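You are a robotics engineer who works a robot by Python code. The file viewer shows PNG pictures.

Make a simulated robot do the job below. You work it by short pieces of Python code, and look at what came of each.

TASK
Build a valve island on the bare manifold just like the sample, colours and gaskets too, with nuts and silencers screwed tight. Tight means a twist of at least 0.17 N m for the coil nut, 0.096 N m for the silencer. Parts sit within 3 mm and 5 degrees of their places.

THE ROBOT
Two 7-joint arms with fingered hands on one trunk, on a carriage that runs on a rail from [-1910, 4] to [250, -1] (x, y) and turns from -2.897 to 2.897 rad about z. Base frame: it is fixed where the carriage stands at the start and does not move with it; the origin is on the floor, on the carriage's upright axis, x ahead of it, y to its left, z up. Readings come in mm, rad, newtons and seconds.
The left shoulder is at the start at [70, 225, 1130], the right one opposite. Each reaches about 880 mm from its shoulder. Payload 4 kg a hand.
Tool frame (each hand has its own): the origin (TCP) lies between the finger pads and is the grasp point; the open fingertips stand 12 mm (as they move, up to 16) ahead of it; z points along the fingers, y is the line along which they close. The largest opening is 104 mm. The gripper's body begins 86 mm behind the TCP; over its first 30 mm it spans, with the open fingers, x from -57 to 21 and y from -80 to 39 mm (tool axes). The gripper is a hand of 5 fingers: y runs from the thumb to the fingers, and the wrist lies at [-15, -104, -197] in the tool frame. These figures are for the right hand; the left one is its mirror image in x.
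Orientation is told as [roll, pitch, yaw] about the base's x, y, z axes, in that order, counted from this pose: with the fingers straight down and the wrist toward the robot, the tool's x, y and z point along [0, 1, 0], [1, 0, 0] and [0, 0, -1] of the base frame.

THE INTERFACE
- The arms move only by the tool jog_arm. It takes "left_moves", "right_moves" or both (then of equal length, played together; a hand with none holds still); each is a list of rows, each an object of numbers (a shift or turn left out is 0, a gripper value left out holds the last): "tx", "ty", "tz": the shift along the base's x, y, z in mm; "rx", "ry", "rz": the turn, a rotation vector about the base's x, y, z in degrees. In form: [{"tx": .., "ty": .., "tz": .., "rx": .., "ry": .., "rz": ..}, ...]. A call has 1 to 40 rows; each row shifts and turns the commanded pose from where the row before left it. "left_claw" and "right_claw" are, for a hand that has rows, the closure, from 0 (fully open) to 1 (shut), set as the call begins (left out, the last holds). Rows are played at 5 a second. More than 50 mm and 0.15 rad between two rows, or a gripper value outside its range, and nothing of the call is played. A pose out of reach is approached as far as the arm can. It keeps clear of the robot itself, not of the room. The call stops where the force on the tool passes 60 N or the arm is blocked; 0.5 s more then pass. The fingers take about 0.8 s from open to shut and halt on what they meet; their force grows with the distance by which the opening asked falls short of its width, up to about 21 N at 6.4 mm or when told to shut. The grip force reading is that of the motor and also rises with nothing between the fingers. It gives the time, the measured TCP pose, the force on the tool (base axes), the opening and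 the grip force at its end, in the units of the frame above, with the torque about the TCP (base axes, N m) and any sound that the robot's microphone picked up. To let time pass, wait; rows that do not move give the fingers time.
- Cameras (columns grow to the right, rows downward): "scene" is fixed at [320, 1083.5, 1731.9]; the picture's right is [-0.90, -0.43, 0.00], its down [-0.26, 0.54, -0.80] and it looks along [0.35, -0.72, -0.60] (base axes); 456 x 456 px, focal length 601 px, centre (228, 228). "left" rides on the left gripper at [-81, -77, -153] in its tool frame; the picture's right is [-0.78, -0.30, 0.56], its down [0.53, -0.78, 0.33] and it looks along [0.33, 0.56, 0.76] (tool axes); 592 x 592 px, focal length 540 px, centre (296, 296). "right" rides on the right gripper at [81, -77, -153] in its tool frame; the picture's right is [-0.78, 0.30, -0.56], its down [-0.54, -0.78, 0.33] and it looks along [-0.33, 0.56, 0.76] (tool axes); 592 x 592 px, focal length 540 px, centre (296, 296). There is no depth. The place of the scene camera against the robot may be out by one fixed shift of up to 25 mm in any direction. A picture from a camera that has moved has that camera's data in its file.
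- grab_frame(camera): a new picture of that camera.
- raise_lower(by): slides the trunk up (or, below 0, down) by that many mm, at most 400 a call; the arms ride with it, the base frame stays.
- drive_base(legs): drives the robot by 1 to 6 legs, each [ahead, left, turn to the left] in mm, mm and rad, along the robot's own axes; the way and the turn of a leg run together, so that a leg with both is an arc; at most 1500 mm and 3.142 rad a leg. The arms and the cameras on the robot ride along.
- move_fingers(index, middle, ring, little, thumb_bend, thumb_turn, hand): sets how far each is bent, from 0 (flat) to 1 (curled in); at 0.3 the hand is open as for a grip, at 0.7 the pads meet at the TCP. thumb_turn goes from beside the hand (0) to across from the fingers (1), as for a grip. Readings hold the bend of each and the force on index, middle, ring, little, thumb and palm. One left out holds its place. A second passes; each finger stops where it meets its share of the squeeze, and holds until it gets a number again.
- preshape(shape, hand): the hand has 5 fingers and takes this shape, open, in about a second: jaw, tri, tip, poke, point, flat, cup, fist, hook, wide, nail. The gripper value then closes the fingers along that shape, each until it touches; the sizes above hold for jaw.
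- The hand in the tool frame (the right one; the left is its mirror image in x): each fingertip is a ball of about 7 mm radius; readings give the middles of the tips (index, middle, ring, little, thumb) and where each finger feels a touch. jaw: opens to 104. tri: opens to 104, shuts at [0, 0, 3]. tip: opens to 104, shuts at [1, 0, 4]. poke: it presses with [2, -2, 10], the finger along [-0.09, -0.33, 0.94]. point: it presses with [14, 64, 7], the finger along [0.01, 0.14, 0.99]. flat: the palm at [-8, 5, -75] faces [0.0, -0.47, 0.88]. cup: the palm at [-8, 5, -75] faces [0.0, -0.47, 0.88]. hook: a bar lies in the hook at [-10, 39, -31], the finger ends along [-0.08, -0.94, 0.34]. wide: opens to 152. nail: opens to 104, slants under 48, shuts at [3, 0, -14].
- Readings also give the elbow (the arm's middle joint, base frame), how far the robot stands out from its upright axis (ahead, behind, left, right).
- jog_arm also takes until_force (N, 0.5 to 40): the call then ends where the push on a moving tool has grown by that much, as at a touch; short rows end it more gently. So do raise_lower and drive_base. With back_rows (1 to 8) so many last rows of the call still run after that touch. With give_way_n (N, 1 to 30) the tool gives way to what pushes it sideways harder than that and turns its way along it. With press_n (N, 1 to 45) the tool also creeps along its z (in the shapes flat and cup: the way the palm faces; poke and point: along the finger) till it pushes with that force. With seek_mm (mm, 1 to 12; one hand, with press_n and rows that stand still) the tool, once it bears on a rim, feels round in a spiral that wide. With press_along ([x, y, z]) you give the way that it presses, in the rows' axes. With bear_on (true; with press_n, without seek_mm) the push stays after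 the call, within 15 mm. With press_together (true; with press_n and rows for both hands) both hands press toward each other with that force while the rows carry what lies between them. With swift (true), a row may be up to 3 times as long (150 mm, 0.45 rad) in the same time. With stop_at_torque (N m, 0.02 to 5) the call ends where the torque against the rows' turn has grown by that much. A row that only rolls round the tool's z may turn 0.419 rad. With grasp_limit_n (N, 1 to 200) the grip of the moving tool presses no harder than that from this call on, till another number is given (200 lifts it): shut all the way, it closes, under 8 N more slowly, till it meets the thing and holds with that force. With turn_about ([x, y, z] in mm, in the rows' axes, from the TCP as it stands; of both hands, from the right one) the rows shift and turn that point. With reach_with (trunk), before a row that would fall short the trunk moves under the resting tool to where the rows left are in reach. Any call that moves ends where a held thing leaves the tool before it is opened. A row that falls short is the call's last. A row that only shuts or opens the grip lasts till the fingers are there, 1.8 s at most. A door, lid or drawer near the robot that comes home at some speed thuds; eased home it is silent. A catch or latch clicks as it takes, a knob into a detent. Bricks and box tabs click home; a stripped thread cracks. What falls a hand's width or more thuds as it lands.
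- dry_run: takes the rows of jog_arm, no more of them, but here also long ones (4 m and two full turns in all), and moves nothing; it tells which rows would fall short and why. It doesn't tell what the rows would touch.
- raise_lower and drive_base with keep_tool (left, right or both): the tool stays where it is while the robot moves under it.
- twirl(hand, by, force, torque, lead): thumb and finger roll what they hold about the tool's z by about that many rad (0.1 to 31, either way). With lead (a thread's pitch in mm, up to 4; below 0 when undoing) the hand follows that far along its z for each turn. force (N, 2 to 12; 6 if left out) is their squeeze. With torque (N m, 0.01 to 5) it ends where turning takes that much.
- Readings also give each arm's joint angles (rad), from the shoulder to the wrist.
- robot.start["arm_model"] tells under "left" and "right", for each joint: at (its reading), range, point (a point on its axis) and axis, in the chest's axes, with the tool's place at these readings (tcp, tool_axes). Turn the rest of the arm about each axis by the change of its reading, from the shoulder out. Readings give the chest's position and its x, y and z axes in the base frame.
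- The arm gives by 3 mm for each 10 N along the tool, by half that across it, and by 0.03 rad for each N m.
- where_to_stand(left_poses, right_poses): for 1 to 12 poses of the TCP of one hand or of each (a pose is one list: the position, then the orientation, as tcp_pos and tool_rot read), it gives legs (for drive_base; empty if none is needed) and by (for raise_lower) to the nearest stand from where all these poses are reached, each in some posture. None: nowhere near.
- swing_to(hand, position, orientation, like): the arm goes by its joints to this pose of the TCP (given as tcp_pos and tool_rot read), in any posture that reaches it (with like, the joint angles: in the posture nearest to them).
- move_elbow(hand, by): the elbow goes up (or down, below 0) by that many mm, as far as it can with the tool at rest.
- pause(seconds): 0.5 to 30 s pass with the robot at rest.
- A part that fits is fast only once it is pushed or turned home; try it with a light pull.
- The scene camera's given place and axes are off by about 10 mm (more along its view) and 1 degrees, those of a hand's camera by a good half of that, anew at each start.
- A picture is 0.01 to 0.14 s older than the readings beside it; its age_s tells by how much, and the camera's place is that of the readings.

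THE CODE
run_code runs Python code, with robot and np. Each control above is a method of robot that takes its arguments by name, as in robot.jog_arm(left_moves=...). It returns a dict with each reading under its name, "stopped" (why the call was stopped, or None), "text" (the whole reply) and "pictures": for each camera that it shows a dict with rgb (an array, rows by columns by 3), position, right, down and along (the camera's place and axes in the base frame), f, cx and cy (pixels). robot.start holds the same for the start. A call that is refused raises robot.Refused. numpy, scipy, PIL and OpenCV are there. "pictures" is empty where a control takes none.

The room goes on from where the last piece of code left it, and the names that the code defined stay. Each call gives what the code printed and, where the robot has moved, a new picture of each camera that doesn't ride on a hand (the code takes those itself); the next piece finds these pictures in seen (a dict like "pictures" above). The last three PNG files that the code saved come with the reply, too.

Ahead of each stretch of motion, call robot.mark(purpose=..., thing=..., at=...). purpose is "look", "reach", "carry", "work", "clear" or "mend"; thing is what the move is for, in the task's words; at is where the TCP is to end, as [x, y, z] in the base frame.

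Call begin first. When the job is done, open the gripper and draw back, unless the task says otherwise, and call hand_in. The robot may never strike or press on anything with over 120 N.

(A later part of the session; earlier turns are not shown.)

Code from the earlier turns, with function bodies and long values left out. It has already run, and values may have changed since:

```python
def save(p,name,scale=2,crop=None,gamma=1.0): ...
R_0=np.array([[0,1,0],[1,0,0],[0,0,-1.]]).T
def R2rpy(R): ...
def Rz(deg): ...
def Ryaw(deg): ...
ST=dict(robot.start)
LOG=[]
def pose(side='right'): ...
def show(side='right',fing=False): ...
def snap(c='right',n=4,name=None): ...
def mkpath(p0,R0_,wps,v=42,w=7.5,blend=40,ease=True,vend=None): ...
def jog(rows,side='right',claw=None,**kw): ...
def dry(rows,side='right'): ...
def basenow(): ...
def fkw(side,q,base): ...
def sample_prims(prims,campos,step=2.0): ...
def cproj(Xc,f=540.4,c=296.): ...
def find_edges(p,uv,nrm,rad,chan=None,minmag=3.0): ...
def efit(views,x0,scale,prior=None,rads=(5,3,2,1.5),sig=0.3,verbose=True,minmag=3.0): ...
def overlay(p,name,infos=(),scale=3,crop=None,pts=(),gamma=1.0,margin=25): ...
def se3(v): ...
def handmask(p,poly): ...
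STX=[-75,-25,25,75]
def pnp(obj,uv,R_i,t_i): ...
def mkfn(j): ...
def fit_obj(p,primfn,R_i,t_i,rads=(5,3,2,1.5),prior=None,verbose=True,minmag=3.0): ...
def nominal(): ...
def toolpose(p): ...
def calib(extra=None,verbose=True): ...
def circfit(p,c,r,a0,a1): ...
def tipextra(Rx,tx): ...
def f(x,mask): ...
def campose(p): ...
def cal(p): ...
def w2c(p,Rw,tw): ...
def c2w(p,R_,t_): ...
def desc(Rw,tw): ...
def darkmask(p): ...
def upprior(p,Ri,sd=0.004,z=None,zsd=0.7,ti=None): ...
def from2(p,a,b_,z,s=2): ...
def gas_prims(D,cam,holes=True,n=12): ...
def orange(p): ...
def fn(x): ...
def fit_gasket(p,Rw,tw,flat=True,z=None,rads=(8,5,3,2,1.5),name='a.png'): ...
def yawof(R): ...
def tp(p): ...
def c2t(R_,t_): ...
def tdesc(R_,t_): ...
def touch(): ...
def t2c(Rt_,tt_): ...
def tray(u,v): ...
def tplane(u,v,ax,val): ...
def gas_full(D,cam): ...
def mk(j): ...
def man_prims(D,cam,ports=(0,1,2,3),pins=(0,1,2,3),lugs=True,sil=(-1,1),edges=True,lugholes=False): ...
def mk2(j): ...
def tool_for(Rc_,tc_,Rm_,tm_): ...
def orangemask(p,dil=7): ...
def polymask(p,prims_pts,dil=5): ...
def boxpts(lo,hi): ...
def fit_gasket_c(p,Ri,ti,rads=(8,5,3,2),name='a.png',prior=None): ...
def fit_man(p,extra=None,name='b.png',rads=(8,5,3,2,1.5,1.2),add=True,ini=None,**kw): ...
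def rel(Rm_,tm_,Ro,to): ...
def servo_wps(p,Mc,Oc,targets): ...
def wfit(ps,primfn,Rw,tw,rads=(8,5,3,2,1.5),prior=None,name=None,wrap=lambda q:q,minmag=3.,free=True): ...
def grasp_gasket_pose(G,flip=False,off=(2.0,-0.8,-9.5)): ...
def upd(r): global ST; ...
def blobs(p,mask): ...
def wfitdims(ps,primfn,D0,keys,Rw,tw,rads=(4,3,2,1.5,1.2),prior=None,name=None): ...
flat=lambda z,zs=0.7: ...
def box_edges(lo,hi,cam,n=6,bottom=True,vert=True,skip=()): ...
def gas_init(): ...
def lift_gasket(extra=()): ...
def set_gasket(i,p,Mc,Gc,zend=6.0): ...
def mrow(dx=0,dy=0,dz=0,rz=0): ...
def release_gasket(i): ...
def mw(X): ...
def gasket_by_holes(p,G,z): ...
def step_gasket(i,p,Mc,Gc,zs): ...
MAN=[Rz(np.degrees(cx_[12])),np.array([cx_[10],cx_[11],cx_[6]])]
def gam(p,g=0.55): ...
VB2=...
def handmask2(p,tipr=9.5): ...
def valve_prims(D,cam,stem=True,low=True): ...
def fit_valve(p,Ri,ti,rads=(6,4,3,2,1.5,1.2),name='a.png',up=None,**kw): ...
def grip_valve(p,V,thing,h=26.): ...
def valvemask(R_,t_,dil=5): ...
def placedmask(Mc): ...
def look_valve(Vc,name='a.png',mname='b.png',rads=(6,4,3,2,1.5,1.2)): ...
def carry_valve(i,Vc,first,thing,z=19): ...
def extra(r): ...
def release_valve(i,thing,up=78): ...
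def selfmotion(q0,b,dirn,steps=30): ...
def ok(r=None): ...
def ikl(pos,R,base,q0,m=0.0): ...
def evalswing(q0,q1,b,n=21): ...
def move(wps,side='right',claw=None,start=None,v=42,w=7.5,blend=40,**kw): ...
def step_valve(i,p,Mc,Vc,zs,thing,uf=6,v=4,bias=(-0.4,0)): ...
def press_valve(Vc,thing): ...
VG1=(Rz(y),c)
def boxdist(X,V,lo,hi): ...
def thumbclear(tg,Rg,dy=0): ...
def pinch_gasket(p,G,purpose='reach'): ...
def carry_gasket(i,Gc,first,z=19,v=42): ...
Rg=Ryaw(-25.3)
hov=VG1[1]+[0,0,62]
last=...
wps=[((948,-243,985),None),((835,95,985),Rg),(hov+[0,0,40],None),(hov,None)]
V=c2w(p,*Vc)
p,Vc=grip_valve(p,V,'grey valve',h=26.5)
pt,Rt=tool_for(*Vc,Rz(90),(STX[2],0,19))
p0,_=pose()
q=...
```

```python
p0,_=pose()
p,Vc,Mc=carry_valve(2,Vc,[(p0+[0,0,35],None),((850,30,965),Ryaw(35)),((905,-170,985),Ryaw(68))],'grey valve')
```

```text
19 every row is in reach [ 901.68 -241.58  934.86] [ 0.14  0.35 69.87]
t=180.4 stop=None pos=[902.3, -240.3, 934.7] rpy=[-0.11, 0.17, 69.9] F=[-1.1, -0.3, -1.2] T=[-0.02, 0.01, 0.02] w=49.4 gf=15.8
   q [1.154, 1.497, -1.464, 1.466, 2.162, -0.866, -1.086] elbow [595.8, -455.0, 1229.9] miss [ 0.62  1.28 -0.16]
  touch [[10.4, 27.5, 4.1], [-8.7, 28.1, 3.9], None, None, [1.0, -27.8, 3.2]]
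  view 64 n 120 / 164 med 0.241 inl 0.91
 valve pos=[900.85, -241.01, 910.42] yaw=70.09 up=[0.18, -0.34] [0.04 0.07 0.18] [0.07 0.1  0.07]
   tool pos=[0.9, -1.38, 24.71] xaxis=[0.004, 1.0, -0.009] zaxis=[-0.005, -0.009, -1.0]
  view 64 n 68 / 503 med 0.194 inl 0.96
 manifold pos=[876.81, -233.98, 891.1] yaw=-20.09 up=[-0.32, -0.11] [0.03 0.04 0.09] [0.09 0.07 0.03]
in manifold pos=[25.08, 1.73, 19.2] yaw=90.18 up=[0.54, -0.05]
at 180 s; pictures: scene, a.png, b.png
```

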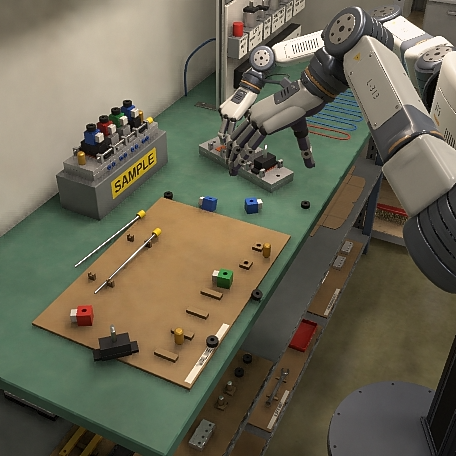

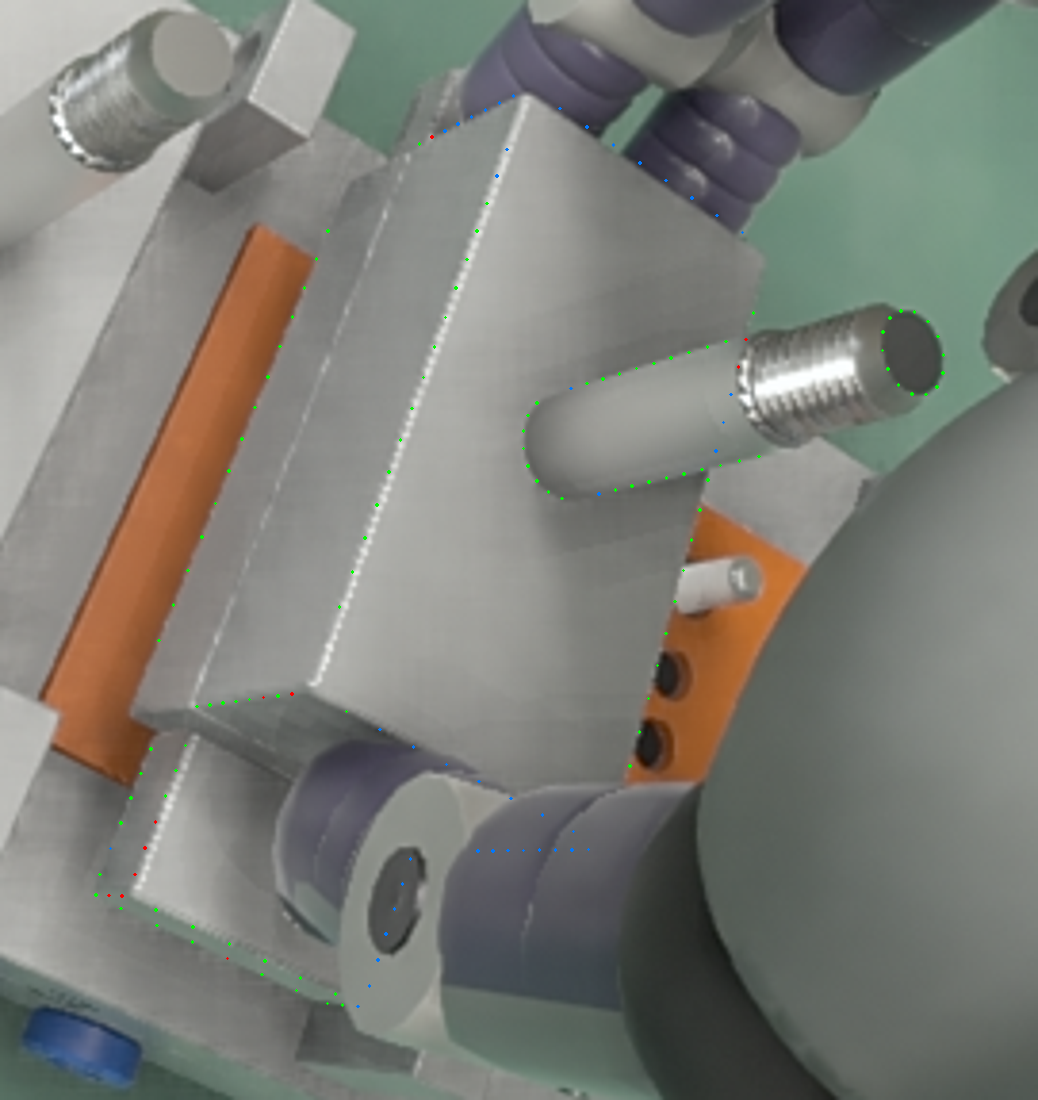

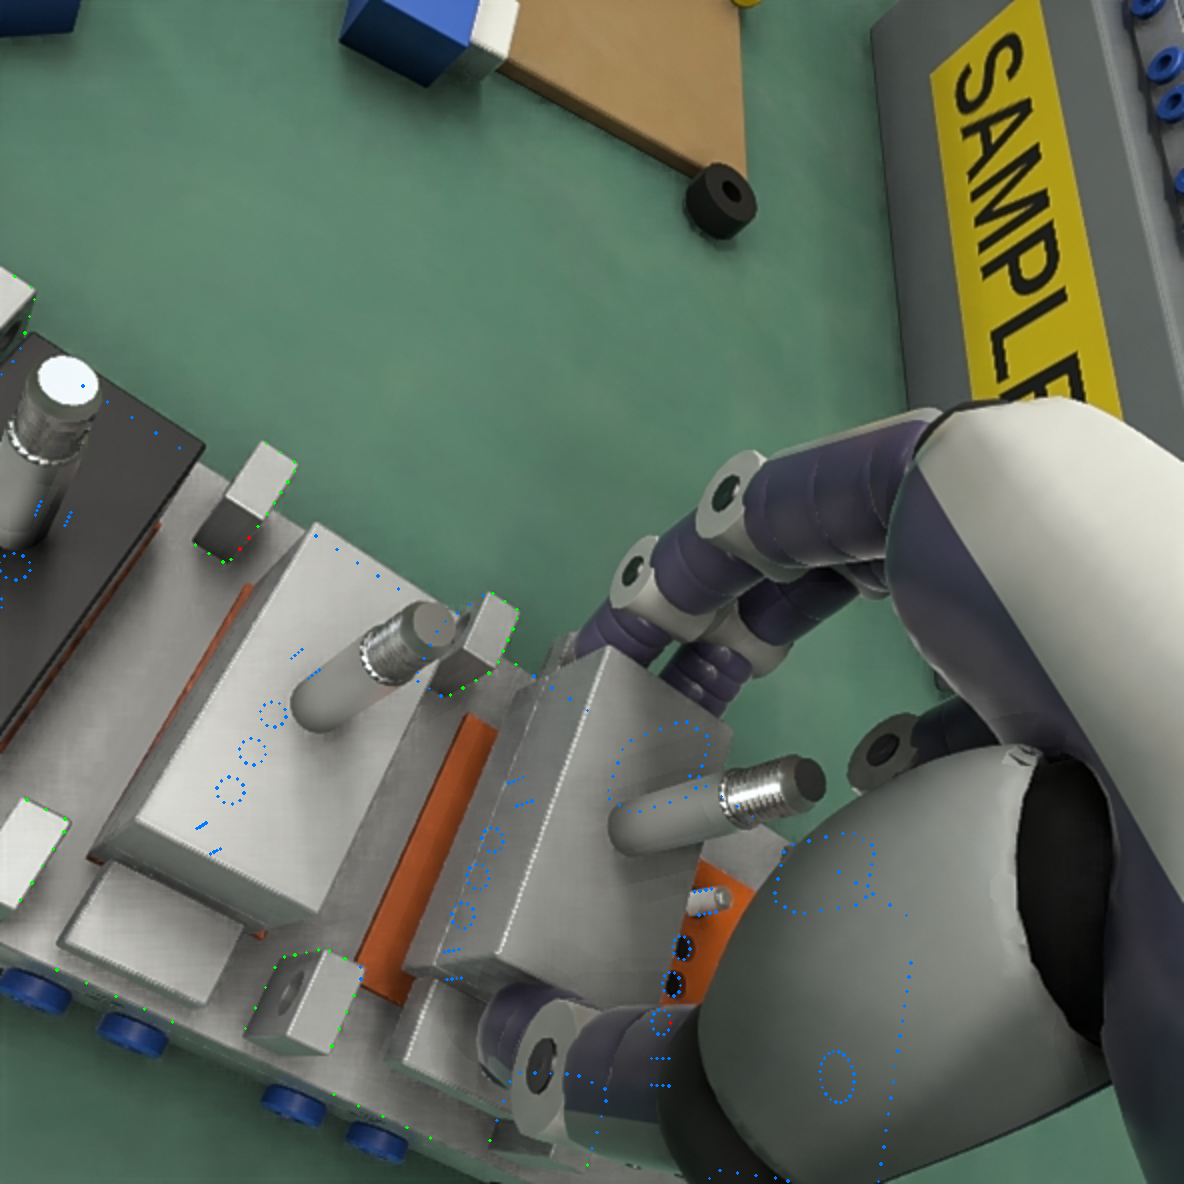

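```python
p,Vc,Mc=step_valve(2,p,Mc,Vc,[16.5,1.0],'grey valve'); touch()
```

```text
t=182.0 stop=None pos=[901.2, -242.4, 920.3] rpy=[-0.69, 0.06, 69.44] F=[-1.2, -0.3, 3.2] T=[0.0, -0.01, 0.02] w=49.4 gf=14.6
   q [1.121, 1.492, -1.477, 1.463, 2.18, -0.813, -1.114] elbow [595.7, -452.9, 1227.4] miss [ 0.15 -1.14  3.38]
  view 65 n 117 / 164 med 0.25 inl 0.83
 valve pos=[900.37, -242.73, 895.68] yaw=69.81 up=[-0.33, -0.3] [0.04 0.06 0.14] [0.07 0.08 0.07]
   tool pos=[1.08, -1.34, 24.4] xaxis=[0.007, 1.0, -0.009] zaxis=[-0.009, -0.009, -1.0]
  view 65 n 78 / 538 med 0.219 inl 0.82
 manifold pos=[877.03, -234.23, 891.13] yaw=-19.99 up=[-0.1, -0.21] [0.03 0.04 0.1 ] [0.09 0.07 0.03]
in manifold pos=[24.83, 0.01, 4.54] yaw=89.79 up=[-0.19, -0.17]
  touch [[10.7, 27.6, 4.0], [-8.3, 27.7, 3.9], None, None, [0.9, -27.9, 2.8]]
at 182 s; pictures: scene, a.png
```

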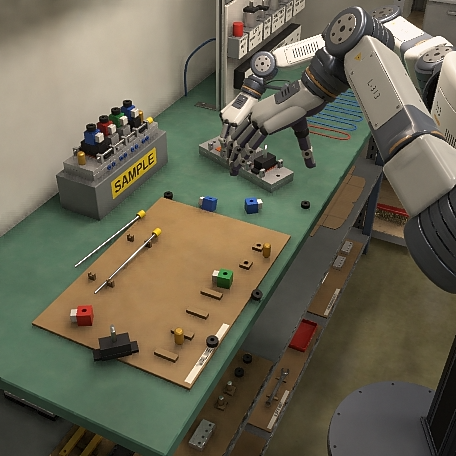

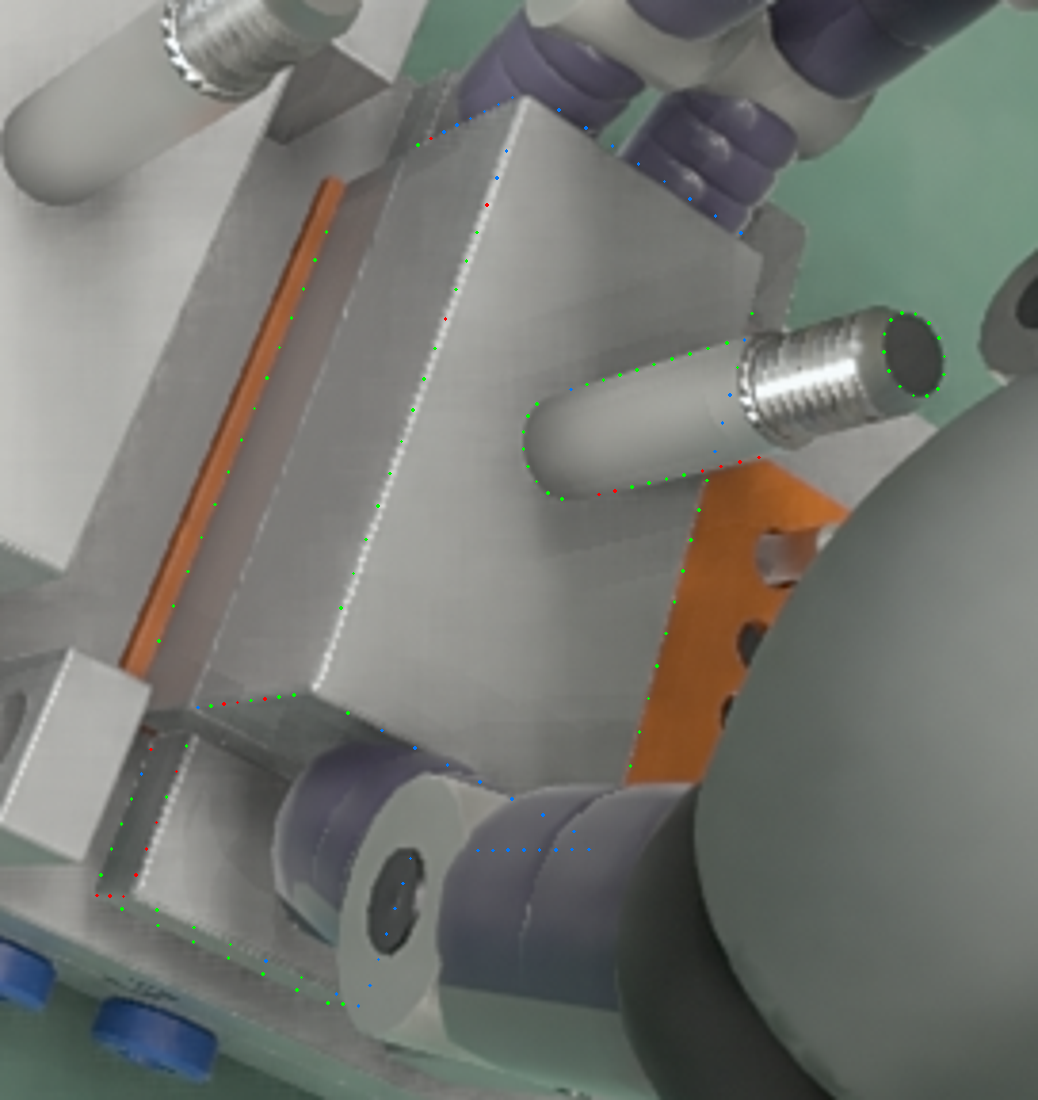

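```python
p,Vc,Mc=press_valve(Vc,'grey valve')
release_valve(2,'grey valve')
p0,_=pose()
move([(p0+[0,0,80],None)],blend=20)
p=snap('right',4); p['mask']=handmask2(p); save(p,'r.png',2)
Mc=fit_man(p,orangemask(p)|placedmask(w2c(p,*MAN)),name=None)
Vc=fit_valve(p,Mc[0]@Rz(90),Mc[0]@[STX[2],0,3]+Mc[1],name=None); print(desc(*rel(*Mc,*Vc)))
q0=np.array(ST['right_joint angles']); b=basenow()
for h in (50,55,60):
    bb=(b[0],h,b[2]); a,R_,_=fkw('right',q0,bb); q=q0
    for s in np.linspace(0.25,1,4):
        q,e,el=ikl(a+(VB2[1]+[0,0,120]-a)*s,Ryaw(yawof(R_@R_0.T)*(1-s)+42.5*s),bb,q)
    print(h,np.round(a),np.round(q,2),e,np.round(el)); q,e,el=ikl(VB2[1]+[0,0,26],Ryaw(42.5),bb,q); print('   ',np.round(q,2),e,np.round(el))
```

```text
t=182.9 stop=None pos=[902.5, -243.0, 919.1] rpy=[-0.8, -0.06, 69.44] F=[-2.0, 0.9, 8.4] T=[-0.02, 0.02, 0.01] w=49.4 gf=14.9
  >> []
  view 66 n 118 / 164 med 0.212 inl 0.87
 valve pos=[901.94, -243.74, 895.19] yaw=69.81 up=[-0.31, -0.23] [0.04 0.06 0.14] [0.06 0.08 0.06]
   tool pos=[1.12, -1.5, 23.87] xaxis=[0.008, 1.0, -0.006] zaxis=[-0.011, -0.006, -1.0]
  view 66 n 79 / 538 med 0.175 inl 0.81
 manifold pos=[878.59, -235.21, 890.68] yaw=-19.96 up=[-0.11, -0.19] [0.03 0.04 0.09] [0.08 0.07 0.03]
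in manifold pos=[24.86, -0.03, 4.49] yaw=89.78 up=[-0.17, -0.1]
t=183.8 stop=None pos=[901.2, -242.9, 914.9] rpy=[-0.69, 0.11, 69.44] F=[0.9, -0.1, -0.5] T=[-0.01, -0.02, 0.02] w=74.9 gf=0.0
t=184.9 stop=None pos=[902.7, -243.5, 996.3] rpy=[-0.69, 0.11, 69.44] F=[0.2, 0.1, -0.5] T=[-0.03, -0.02, 0.02] w=75.6 gf=0.0
   q [1.208, 1.553, -1.356, 1.529, 2.082, -0.986, -0.965] elbow [582.0, -463.6, 1244.5] miss [ 1.5 -0.6  1.4]
  view 67 n 124 / 538 med 0.148 inl 0.96
 manifold pos=[877.88, -234.67, 891.09] yaw=-20.04 up=[-0.07, -0.07] [0.04 0.04 0.12] [0.09 0.06 0.02]
  view 67 n 143 / 164 med 0.221 inl 0.85
 valve pos=[901.69, -243.23, 894.67] yaw=69.66 up=[0.06, 0.1] [0.05 0.07 0.21] [0.07 0.08 0.07]
   tool pos=[2.43, -0.4, 101.96] xaxis=[0.004, 1.0, -0.001] zaxis=[-0.013, -0.0, -1.0]
pos=[25.31, 0.12, 3.56] yaw=89.70 up=[0.07, 0.2]
50 [945.  37. 997.] [ 1.4   0.33 -1.44  1.08  0.87 -1.16  0.99] 0.0 [ 738.   98. 1193.]
    [ 1.27  0.28 -1.49  0.96  0.78 -1.    1.03] 0.0 [ 722.  104. 1149.]
55 [939.  98. 997.] [ 1.38  0.48 -1.43  1.2   0.85 -1.19  1.04] 0.0 [ 757.   99. 1191.]
    [ 1.25  0.43 -1.48  1.09  0.76 -1.04  1.09] 0.0 [ 743.  104. 1149.]
60 [927. 159. 997.] [ 1.36  0.63 -1.41  1.32  0.84 -1.22  1.08] 0.0 [ 773.  100. 1191.]
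    [ 1.23  0.58 -1.46  1.21  0.74 -1.06  1.14] 0.0 [ 760.  104. 1150.]
at 185 s; pictures: scene, r.png
```

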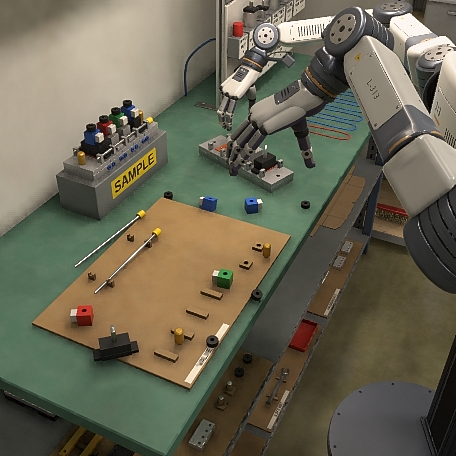

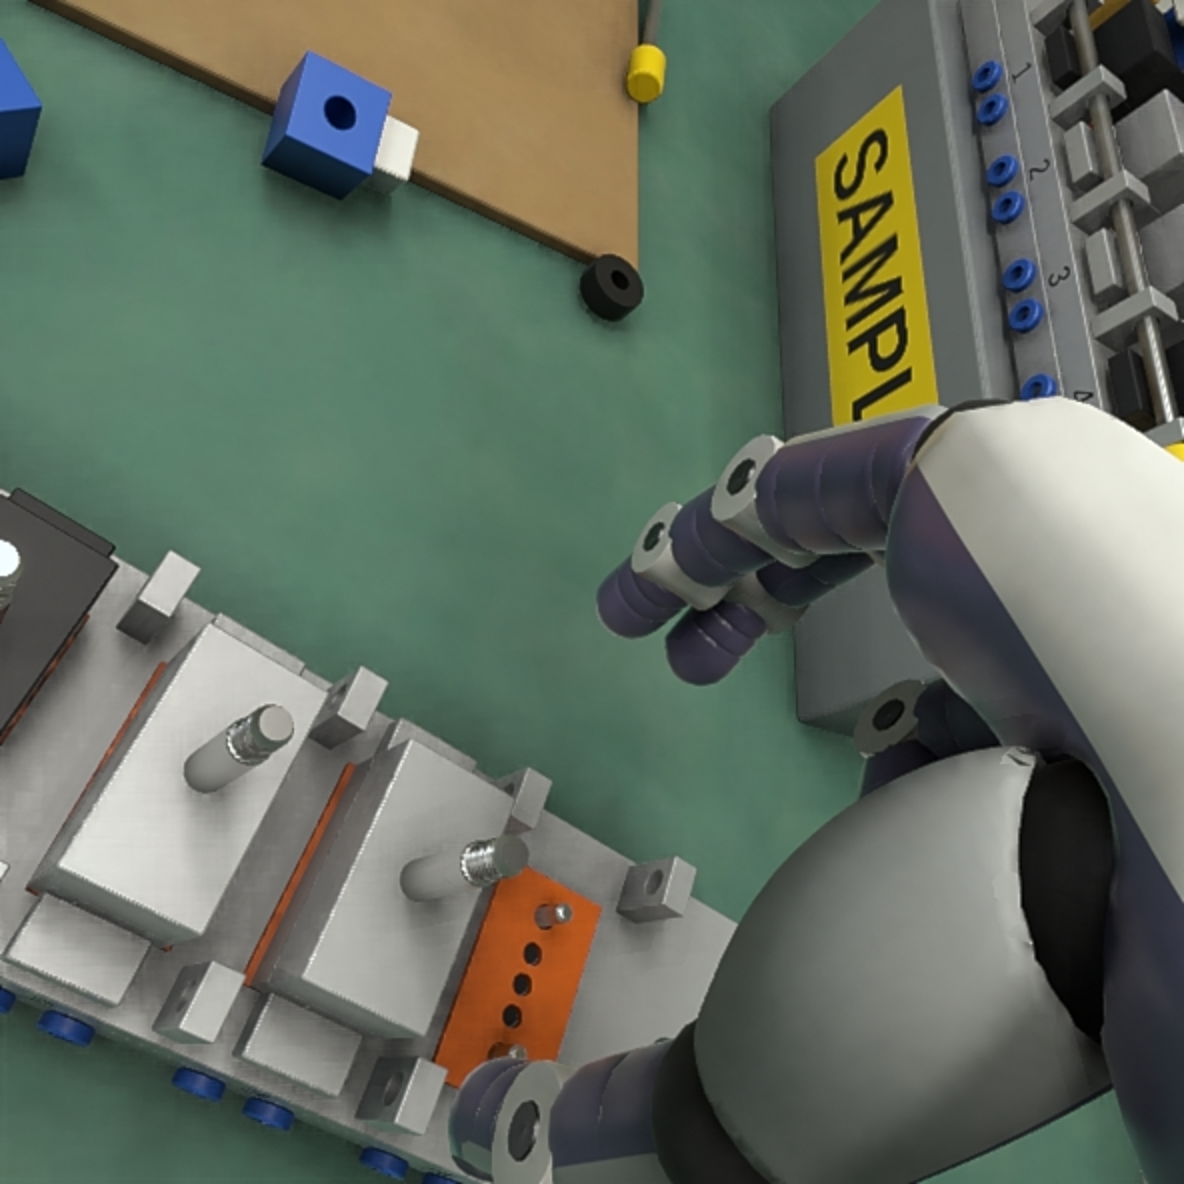

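```python
q0=np.array(ST['right_joint angles']); b=basenow()
bb=(b[0],52,b[2]); hov=VB2[1]+[0,0,118]
for g in ([0.9,0.3,-0.6,1.1,0.3,-1.2,0.7],[0.7,0.3,-0.2,1.1,0.1,-1.2,0.6],[0.7,0.3,0.1,1.1,-0.1,-1.2,0.6]):
    q1,e,el=ikl(hov,Ryaw(42.5),bb,np.array(g),m=0.1); print(np.round(q1,2),e,np.round(el),np.round(evalswing(q0,q1,bb),1))
    for s in np.linspace(0,1,6):
        a,R_,pts=fkw('right',q0+(q1-q0)*s,bb); print('    ',np.round(a),np.round(np.degrees(R2rpy(R_))),np.round(pts[3]))
print(ST['left_tcp_pos'],ST['left_elbow'])
```

```text
[ 1.03  0.19 -0.66  1.13  0.3  -1.4   0.65] 0.0 [ 688.  118. 1088.] [  56.7 1004.7  955.3   -8.2]
     [943.  62. 997.] [-1.  0. 95.] [ 747. -272. 1242.]
     [949. 152. 984.] [-3.  7. 92.] [ 783. -195. 1209.]
     [940. 249. 978.] [-6. 10. 84.] [ 795. -111. 1173.]
     [914. 344. 978.] [-8.  8. 73.] [ 782.  -28. 1139.]
     [870. 430. 981.] [-6.  3. 59.] [ 745.   50. 1109.]
     [811. 500. 985.] [ 0. -0. 43.] [ 688.  118. 1088.]
[ 0.95  0.05 -0.39  1.13  0.07 -1.44  0.48] 0.0 [ 649.  137. 1064.] [  68.2 1006.1  973.3    0. ]
     [943.  62. 997.] [-1.  0. 95.] [ 747. -272. 1242.]
     [953. 167. 993.] [-6.  7. 95.] [ 785. -187. 1204.]
     [946. 274. 996.] [-11.   7.  88.] [ 793.  -96. 1163.]
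     [ 919.  371. 1001.] [-12.   3.  76.] [ 771.   -7. 1122.]
     [ 874.  447. 1000.] [-7. -1. 60.] [ 721.   72. 1087.]
     [811. 500. 985.] [ 0. -0. 43.] [ 649.  137. 1064.]
[ 0.92 -0.05 -0.21  1.13 -0.09 -1.43  0.36] 0.0 [ 620.  152. 1056.] [  84.1 1007.2  973.3    0. ]
     [943.  62. 997.] [-1.  0. 95.] [ 747. -272. 1242.]
     [ 957.  179. 1001.] [-9.  6. 96.] [ 787. -181. 1202.]
     [ 950.  295. 1014.] [-15.   5.  90.] [ 792.  -84. 1156.]
     [ 923.  391. 1024.] [-15.  -1.  78.] [ 763.    9. 1113.]
     [ 878.  460. 1017.] [-8. -4. 61.] [ 703.   89. 1077.]
     [811. 500. 985.] [ 0. -0. 42.] [ 620.  152. 1056.]
[581.5, 340.4, 1262.3] [287.5, 540.2, 1366.4]
at 185 s; pictures: none, as the robot has not moved
```

```python
robot.mark(purpose='reach',thing='black valve',at=[float(v) for v in VB2[1]+[0,0,27]])
upd(robot.drive_base(legs=[[0,0,float(np.radians(52-basenow()[1]))]])); show(); print(basenow())
q1,e,el=ikl(hov,Ryaw(42.5),basenow(),np.array([0.7,0.3,-0.2,1.1,0.1,-1.2,0.6]),m=0.1)
r=upd(robot.swing_to(hand='right',position=[float(v) for v in hov],orientation=[0,0,float(np.radians(42.5))],like=[float(v) for v in q1])); show(fing=True); extra(r)
p=snap('right',4); p['mask']=handmask2(p); Vc=fit_valve(p,*w2c(p,*VB2),up=0.02,rads=(10,8,6,4,3,2,1.5,1.2)); V=c2w(p,*Vc); save(p,'r.png',2)
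```

```text
t=186.7 stop=None pos=[944.2, 56.0, 995.1] rpy=[-0.63, 0.17, 94.37] F=[-0.4, 0.3, -0.4] T=[0.01, 0.0, 0.03] w=75.6 gf=0.0
(244.8, np.float64(51.63101714137722), 1247.2)
t=190.3 stop=None pos=[810.9, 499.9, 984.5] rpy=[-0.17, -0.06, 42.63] F=[-0.9, 1.1, 0.6] T=[0.02, -0.03, 0.02] w=75.6 gf=0.3
  tips=[[9.6, 43.9, 4.5], [-8.4, 43.5, 4.1], [-24.9, -7.4, -54.6], [-35.6, -8.3, -61.9], [0.0, -45.1, 3.0]] ff=[0.1, 0.0, 0.0, 0.0, 0.1, 0.0] bend=[0.41, 0.41, 0.95, 0.96, 0.41, 0.99] q=[0.955, 0.038, -0.382, 1.119, 0.059, -1.433, 0.469] elbow=[644.6, 139.3, 1065.8]
  >> []
  view 68 n 156 / 164 med 0.199 inl 0.9
 valve pos=[810.36, 497.45, 870.18] yaw=42.99 up=[0.02, -0.14] [0.05 0.07 0.2 ] [0.07 0.08 0.07]
   tool pos=[-1.15, -2.73, 115.52] xaxis=[0.007, 1.0, -0.001] zaxis=[-0.004, -0.001, -1.0]
at 190 s; pictures: scene, a.png, r.png
```

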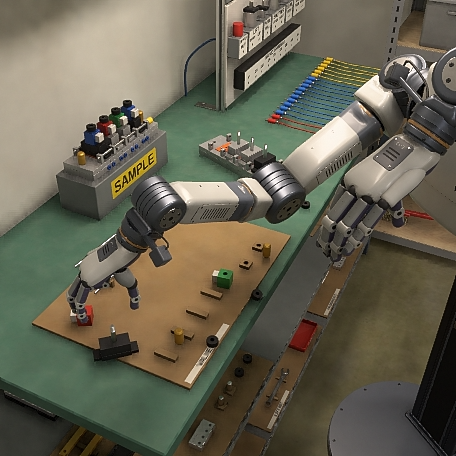

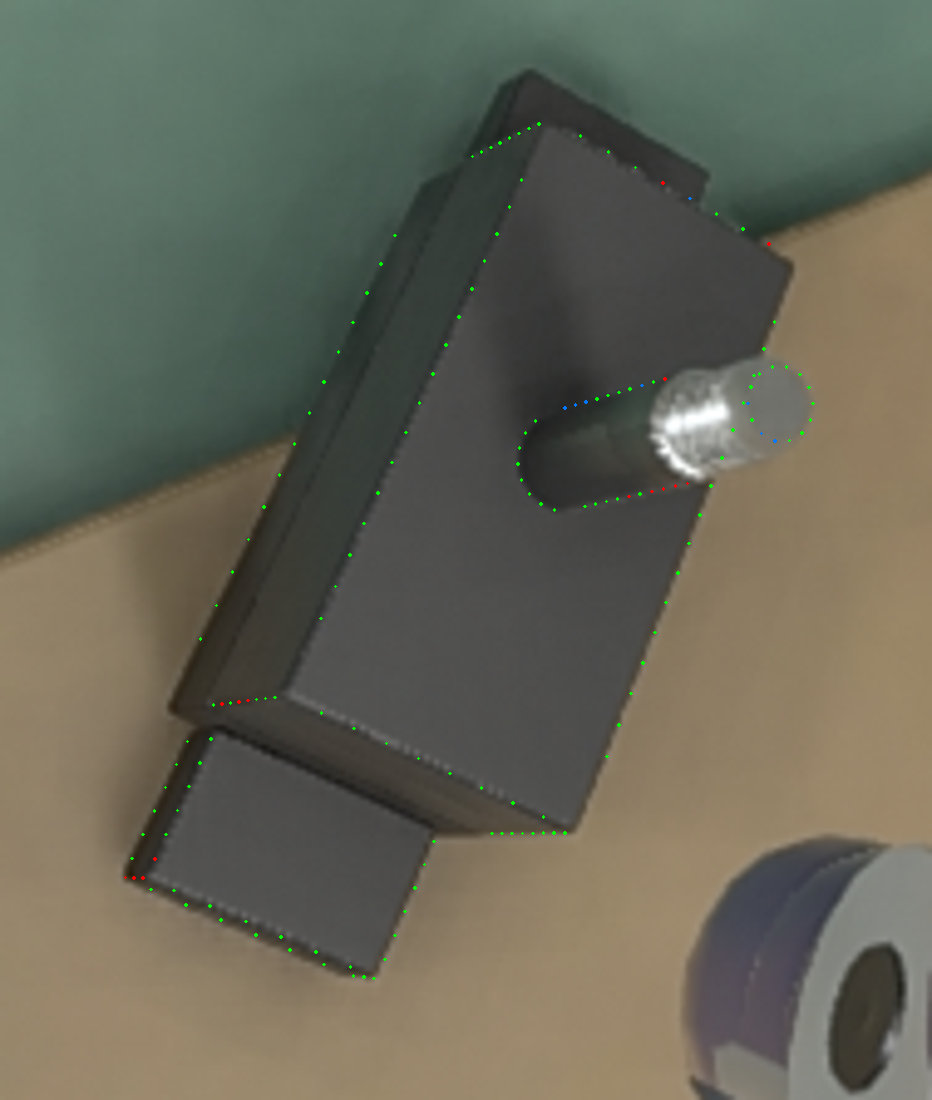

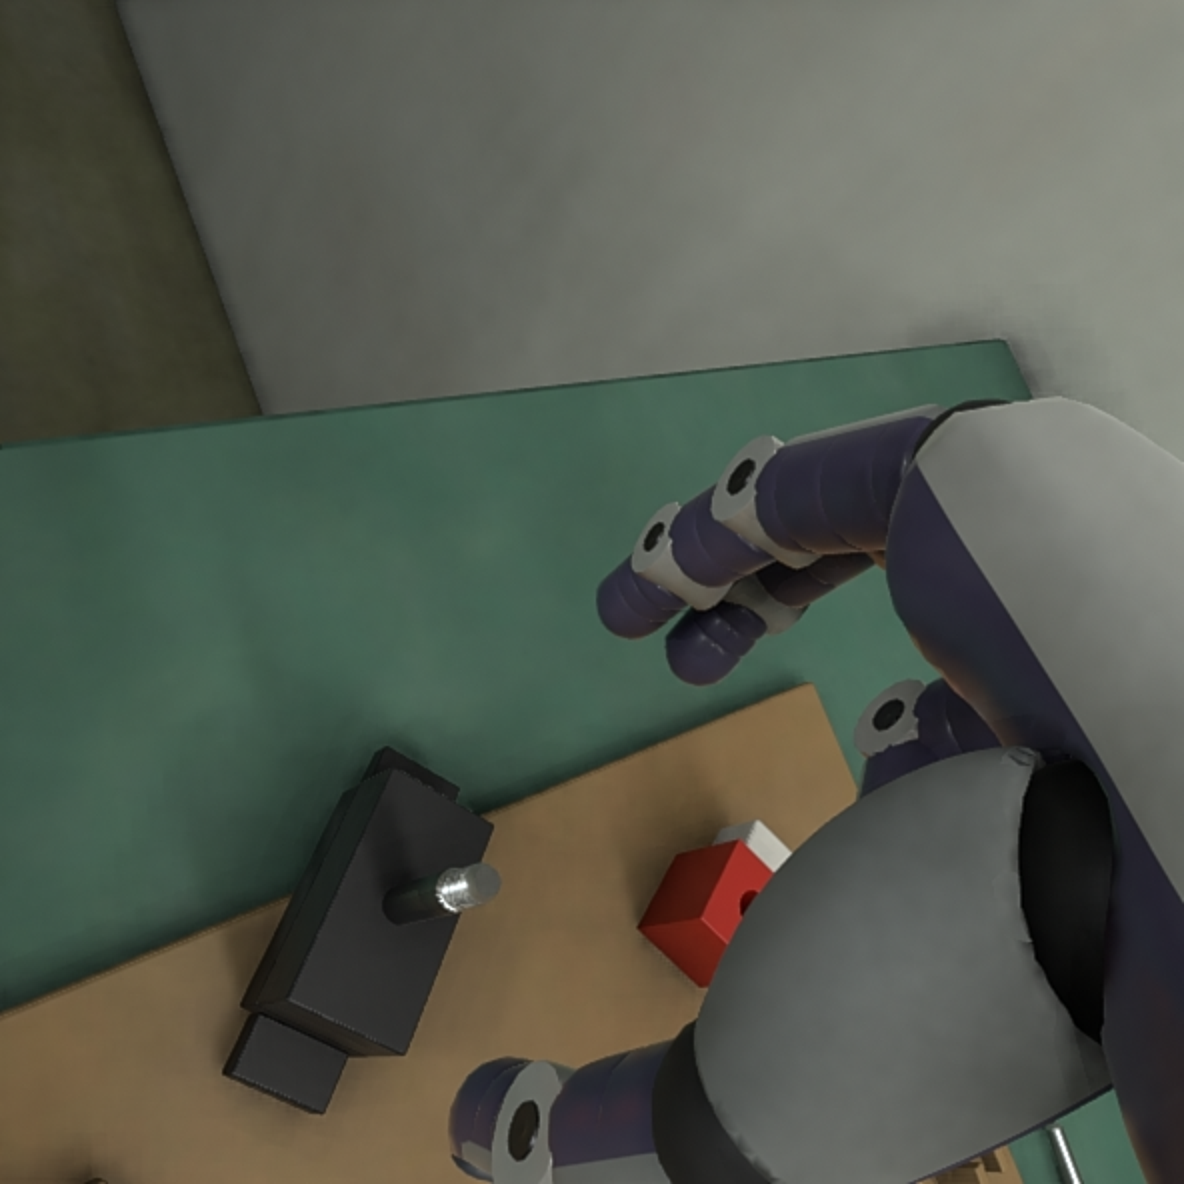

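```python
p,Vc=grip_valve(p,V,'black valve',h=26.5)
```

```text
t=191.7 stop=None pos=[813.6, 499.0, 896.1] rpy=[0.29, -0.06, 43.09] F=[0.1, -0.3, -0.3] T=[-0.02, 0.0, -0.05] w=75.6 gf=0.2
   q [0.848, 0.038, -0.394, 1.025, 0.037, -1.234, 0.487] elbow [631.9, 117.4, 1038.1] miss [ 2.36  0.73 -0.58]
t=193.9 stop=None pos=[813.9, 499.1, 896.6] rpy=[0.29, -0.11, 43.09] F=[0.7, 0.1, -0.2] T=[-0.03, 0.02, -0.04] w=48.4 gf=14.9
  tips=[[9.2, 31.2, 4.6], [-9.3, 30.9, 3.8], [-24.4, -7.3, -62.1], [-36.5, -8.1, -66.9], [0.2, -34.6, 2.7]] ff=[7.2, 7.8, 0.0, 0.1, 14.7, 0.1] bend=[0.52, 0.52, 0.99, 1.0, 0.51, 1.0] q=[0.848, 0.038, -0.394, 1.026, 0.035, -1.234, 0.489] elbow=[632.8, 119.7, 1035.1]
  touch [[9.1, 25.8, 4.2], [-9.0, 26.3, 4.1], None, None, [0.7, -30.0, 2.7]]
  view 69 n 120 / 164 med 0.213 inl 0.78
 valve pos=[810.72, 497.54, 869.79] yaw=42.85 up=[0.02, -0.1] [0.05 0.06 0.13] [0.06 0.07 0.07]
   tool pos=[0.66, -2.66, 27.29] xaxis=[-0.003, 1.0, 0.002] zaxis=[0.003, 0.002, -1.0]
at 194 s; pictures: scene, a.png
```

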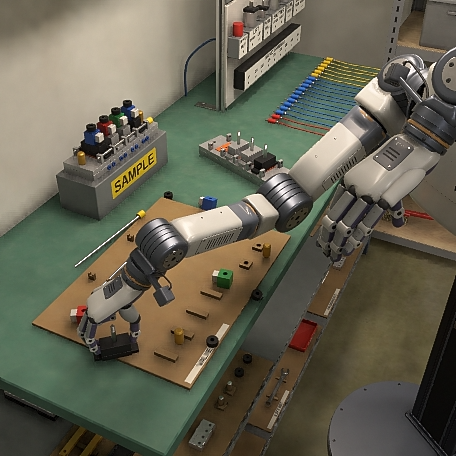

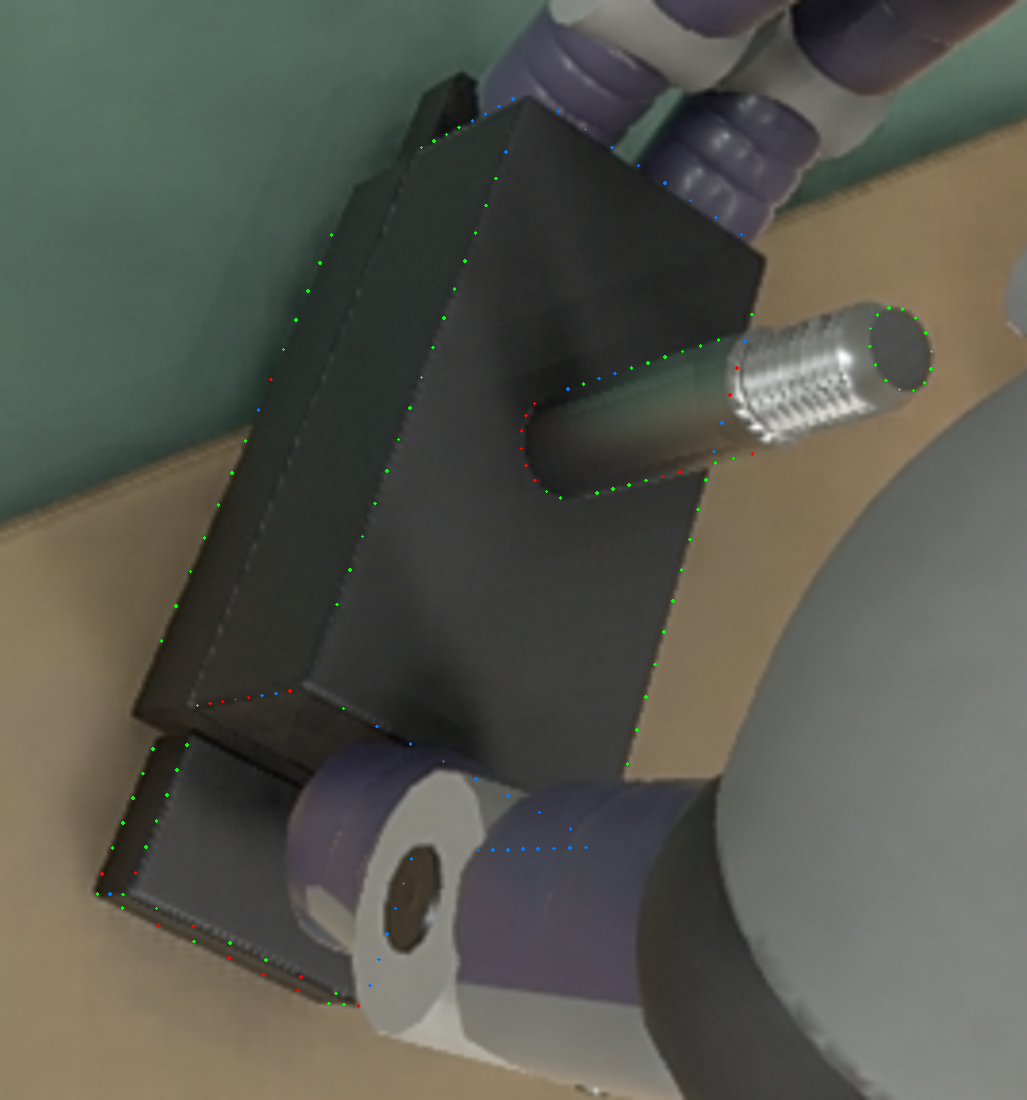

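```python
p0,_=pose(); pt,Rt=tool_for(*Vc,Rz(90),(STX[3],0,19))
robot.mark(purpose='carry',thing='black valve',at=[float(v) for v in pt])
move([(p0+[0,0,30],None),((800,440,985),Ryaw(62))],blend=25)
upd(robot.drive_base(legs=[[0,0,float(np.radians(28-basenow()[1]))]])); show(); print(basenow()); touch()
p=snap('right',4); p['mask']=handmask2(p); save(p,'r.png',2); Vc=fit_valve(p,*Vc,name=None); print(p['idx'])
```

```text
t=195.4 stop=None pos=[798.1, 438.3, 985.6] rpy=[0.17, 0.11, 61.94] F=[-0.3, -0.5, -2.4] T=[0.01, 0.02, -0.02] w=48.7 gf=14.9
   q [0.838, 0.283, -0.456, 1.436, 0.442, -1.463, 0.239] elbow [690.5, 60.9, 1040.7] miss [-1.9 -1.7  0.6]
t=197.4 stop=None pos=[925.9, 189.3, 984.4] rpy=[0.06, 0.06, 39.19] F=[-0.4, -0.3, -1.2] T=[0.02, 0.02, -0.05] w=48.4 gf=14.7
(245.0, np.float64(28.810291696703317), 1246.0)
  touch [[9.4, 26.3, 4.3], [-9.0, 26.0, 3.9], None, None, [0.5, -30.1, 2.8]]
  view 70 n 125 / 164 med 0.275 inl 0.82
 valve pos=[922.41, 188.51, 958.65] yaw=38.94 up=[0.86, -0.78] [0.04 0.06 0.15] [0.07 0.08 0.07]
   tool pos=[1.33, -2.91, 26.98] xaxis=[-0.003, 1.0, 0.002] zaxis=[-0.019, 0.002, -1.0]
70
at 197 s; pictures: scene, r.png
```

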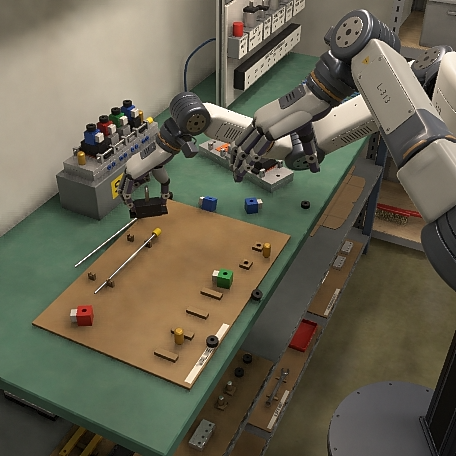

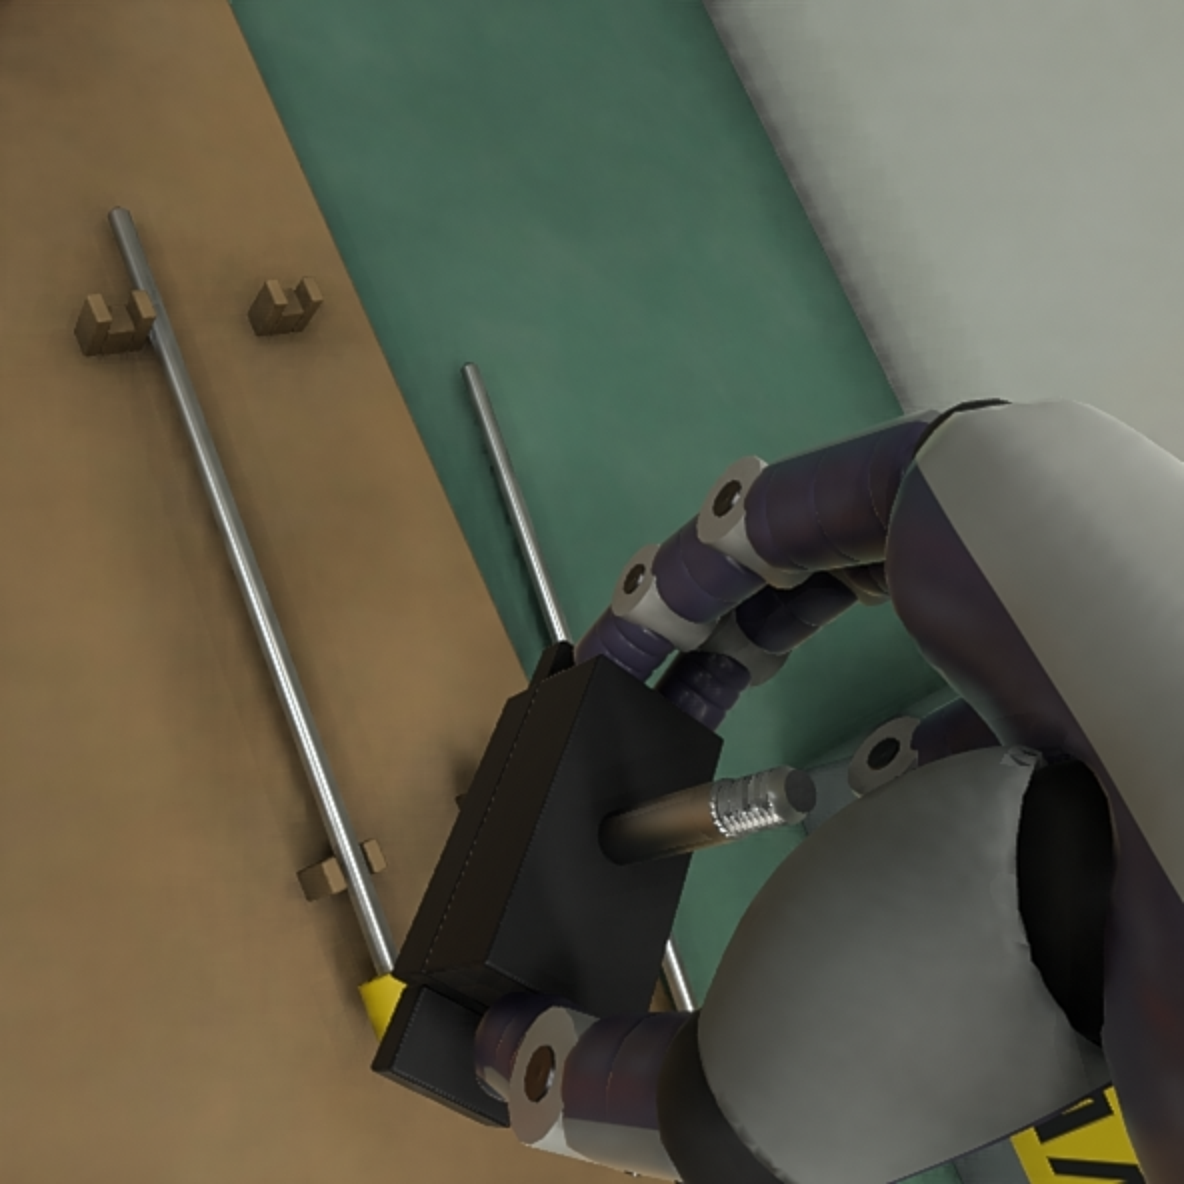

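```python
p,Vc,Mc=carry_valve(3,Vc,[((945,-150,985),Ryaw(68))],'black valve')
```

```text
14 every row is in reach [ 950.14 -257.39  937.09] [-1.1  -0.12 70.19]
t=200.7 stop=None pos=[949.7, -258.7, 938.1] rpy=[-1.09, 0.0, 69.84] F=[0.3, 0.1, -2.5] T=[-0.01, -0.02, -0.03] w=48.7 gf=15.1
   q [0.271, 0.976, 0.215, 1.251, 1.405, -1.489, -1.07] elbow [610.1, -383.1, 1070.4] miss [-0.44 -1.31  1.01]
  touch [[9.4, 26.1, 4.6], [-8.3, 25.7, 3.6], None, None, [0.0, -30.7, 3.2]]
  view 71 n 125 / 164 med 0.224 inl 0.92
 valve pos=[948.95, -261.52, 910.73] yaw=69.65 up=[-1.42, 0.57] [0.03 0.06 0.13] [0.06 0.07 0.06]
   tool pos=[0.51, -2.91, 27.45] xaxis=[-0.003, 1.0, 0.002] zaxis=[0.008, 0.002, -1.0]
  view 71 n 85 / 538 med 0.124 inl 0.95
 manifold pos=[878.65, -234.75, 891.08] yaw=-20.15 up=[-0.37, -0.06] [0.03 0.04 0.09] [0.09 0.05 0.02]
in manifold pos=[75.33, -0.85, 19.22] yaw=89.81 up=[-1.21, 0.23]
at 201 s; pictures: scene, a.png, b.png
```

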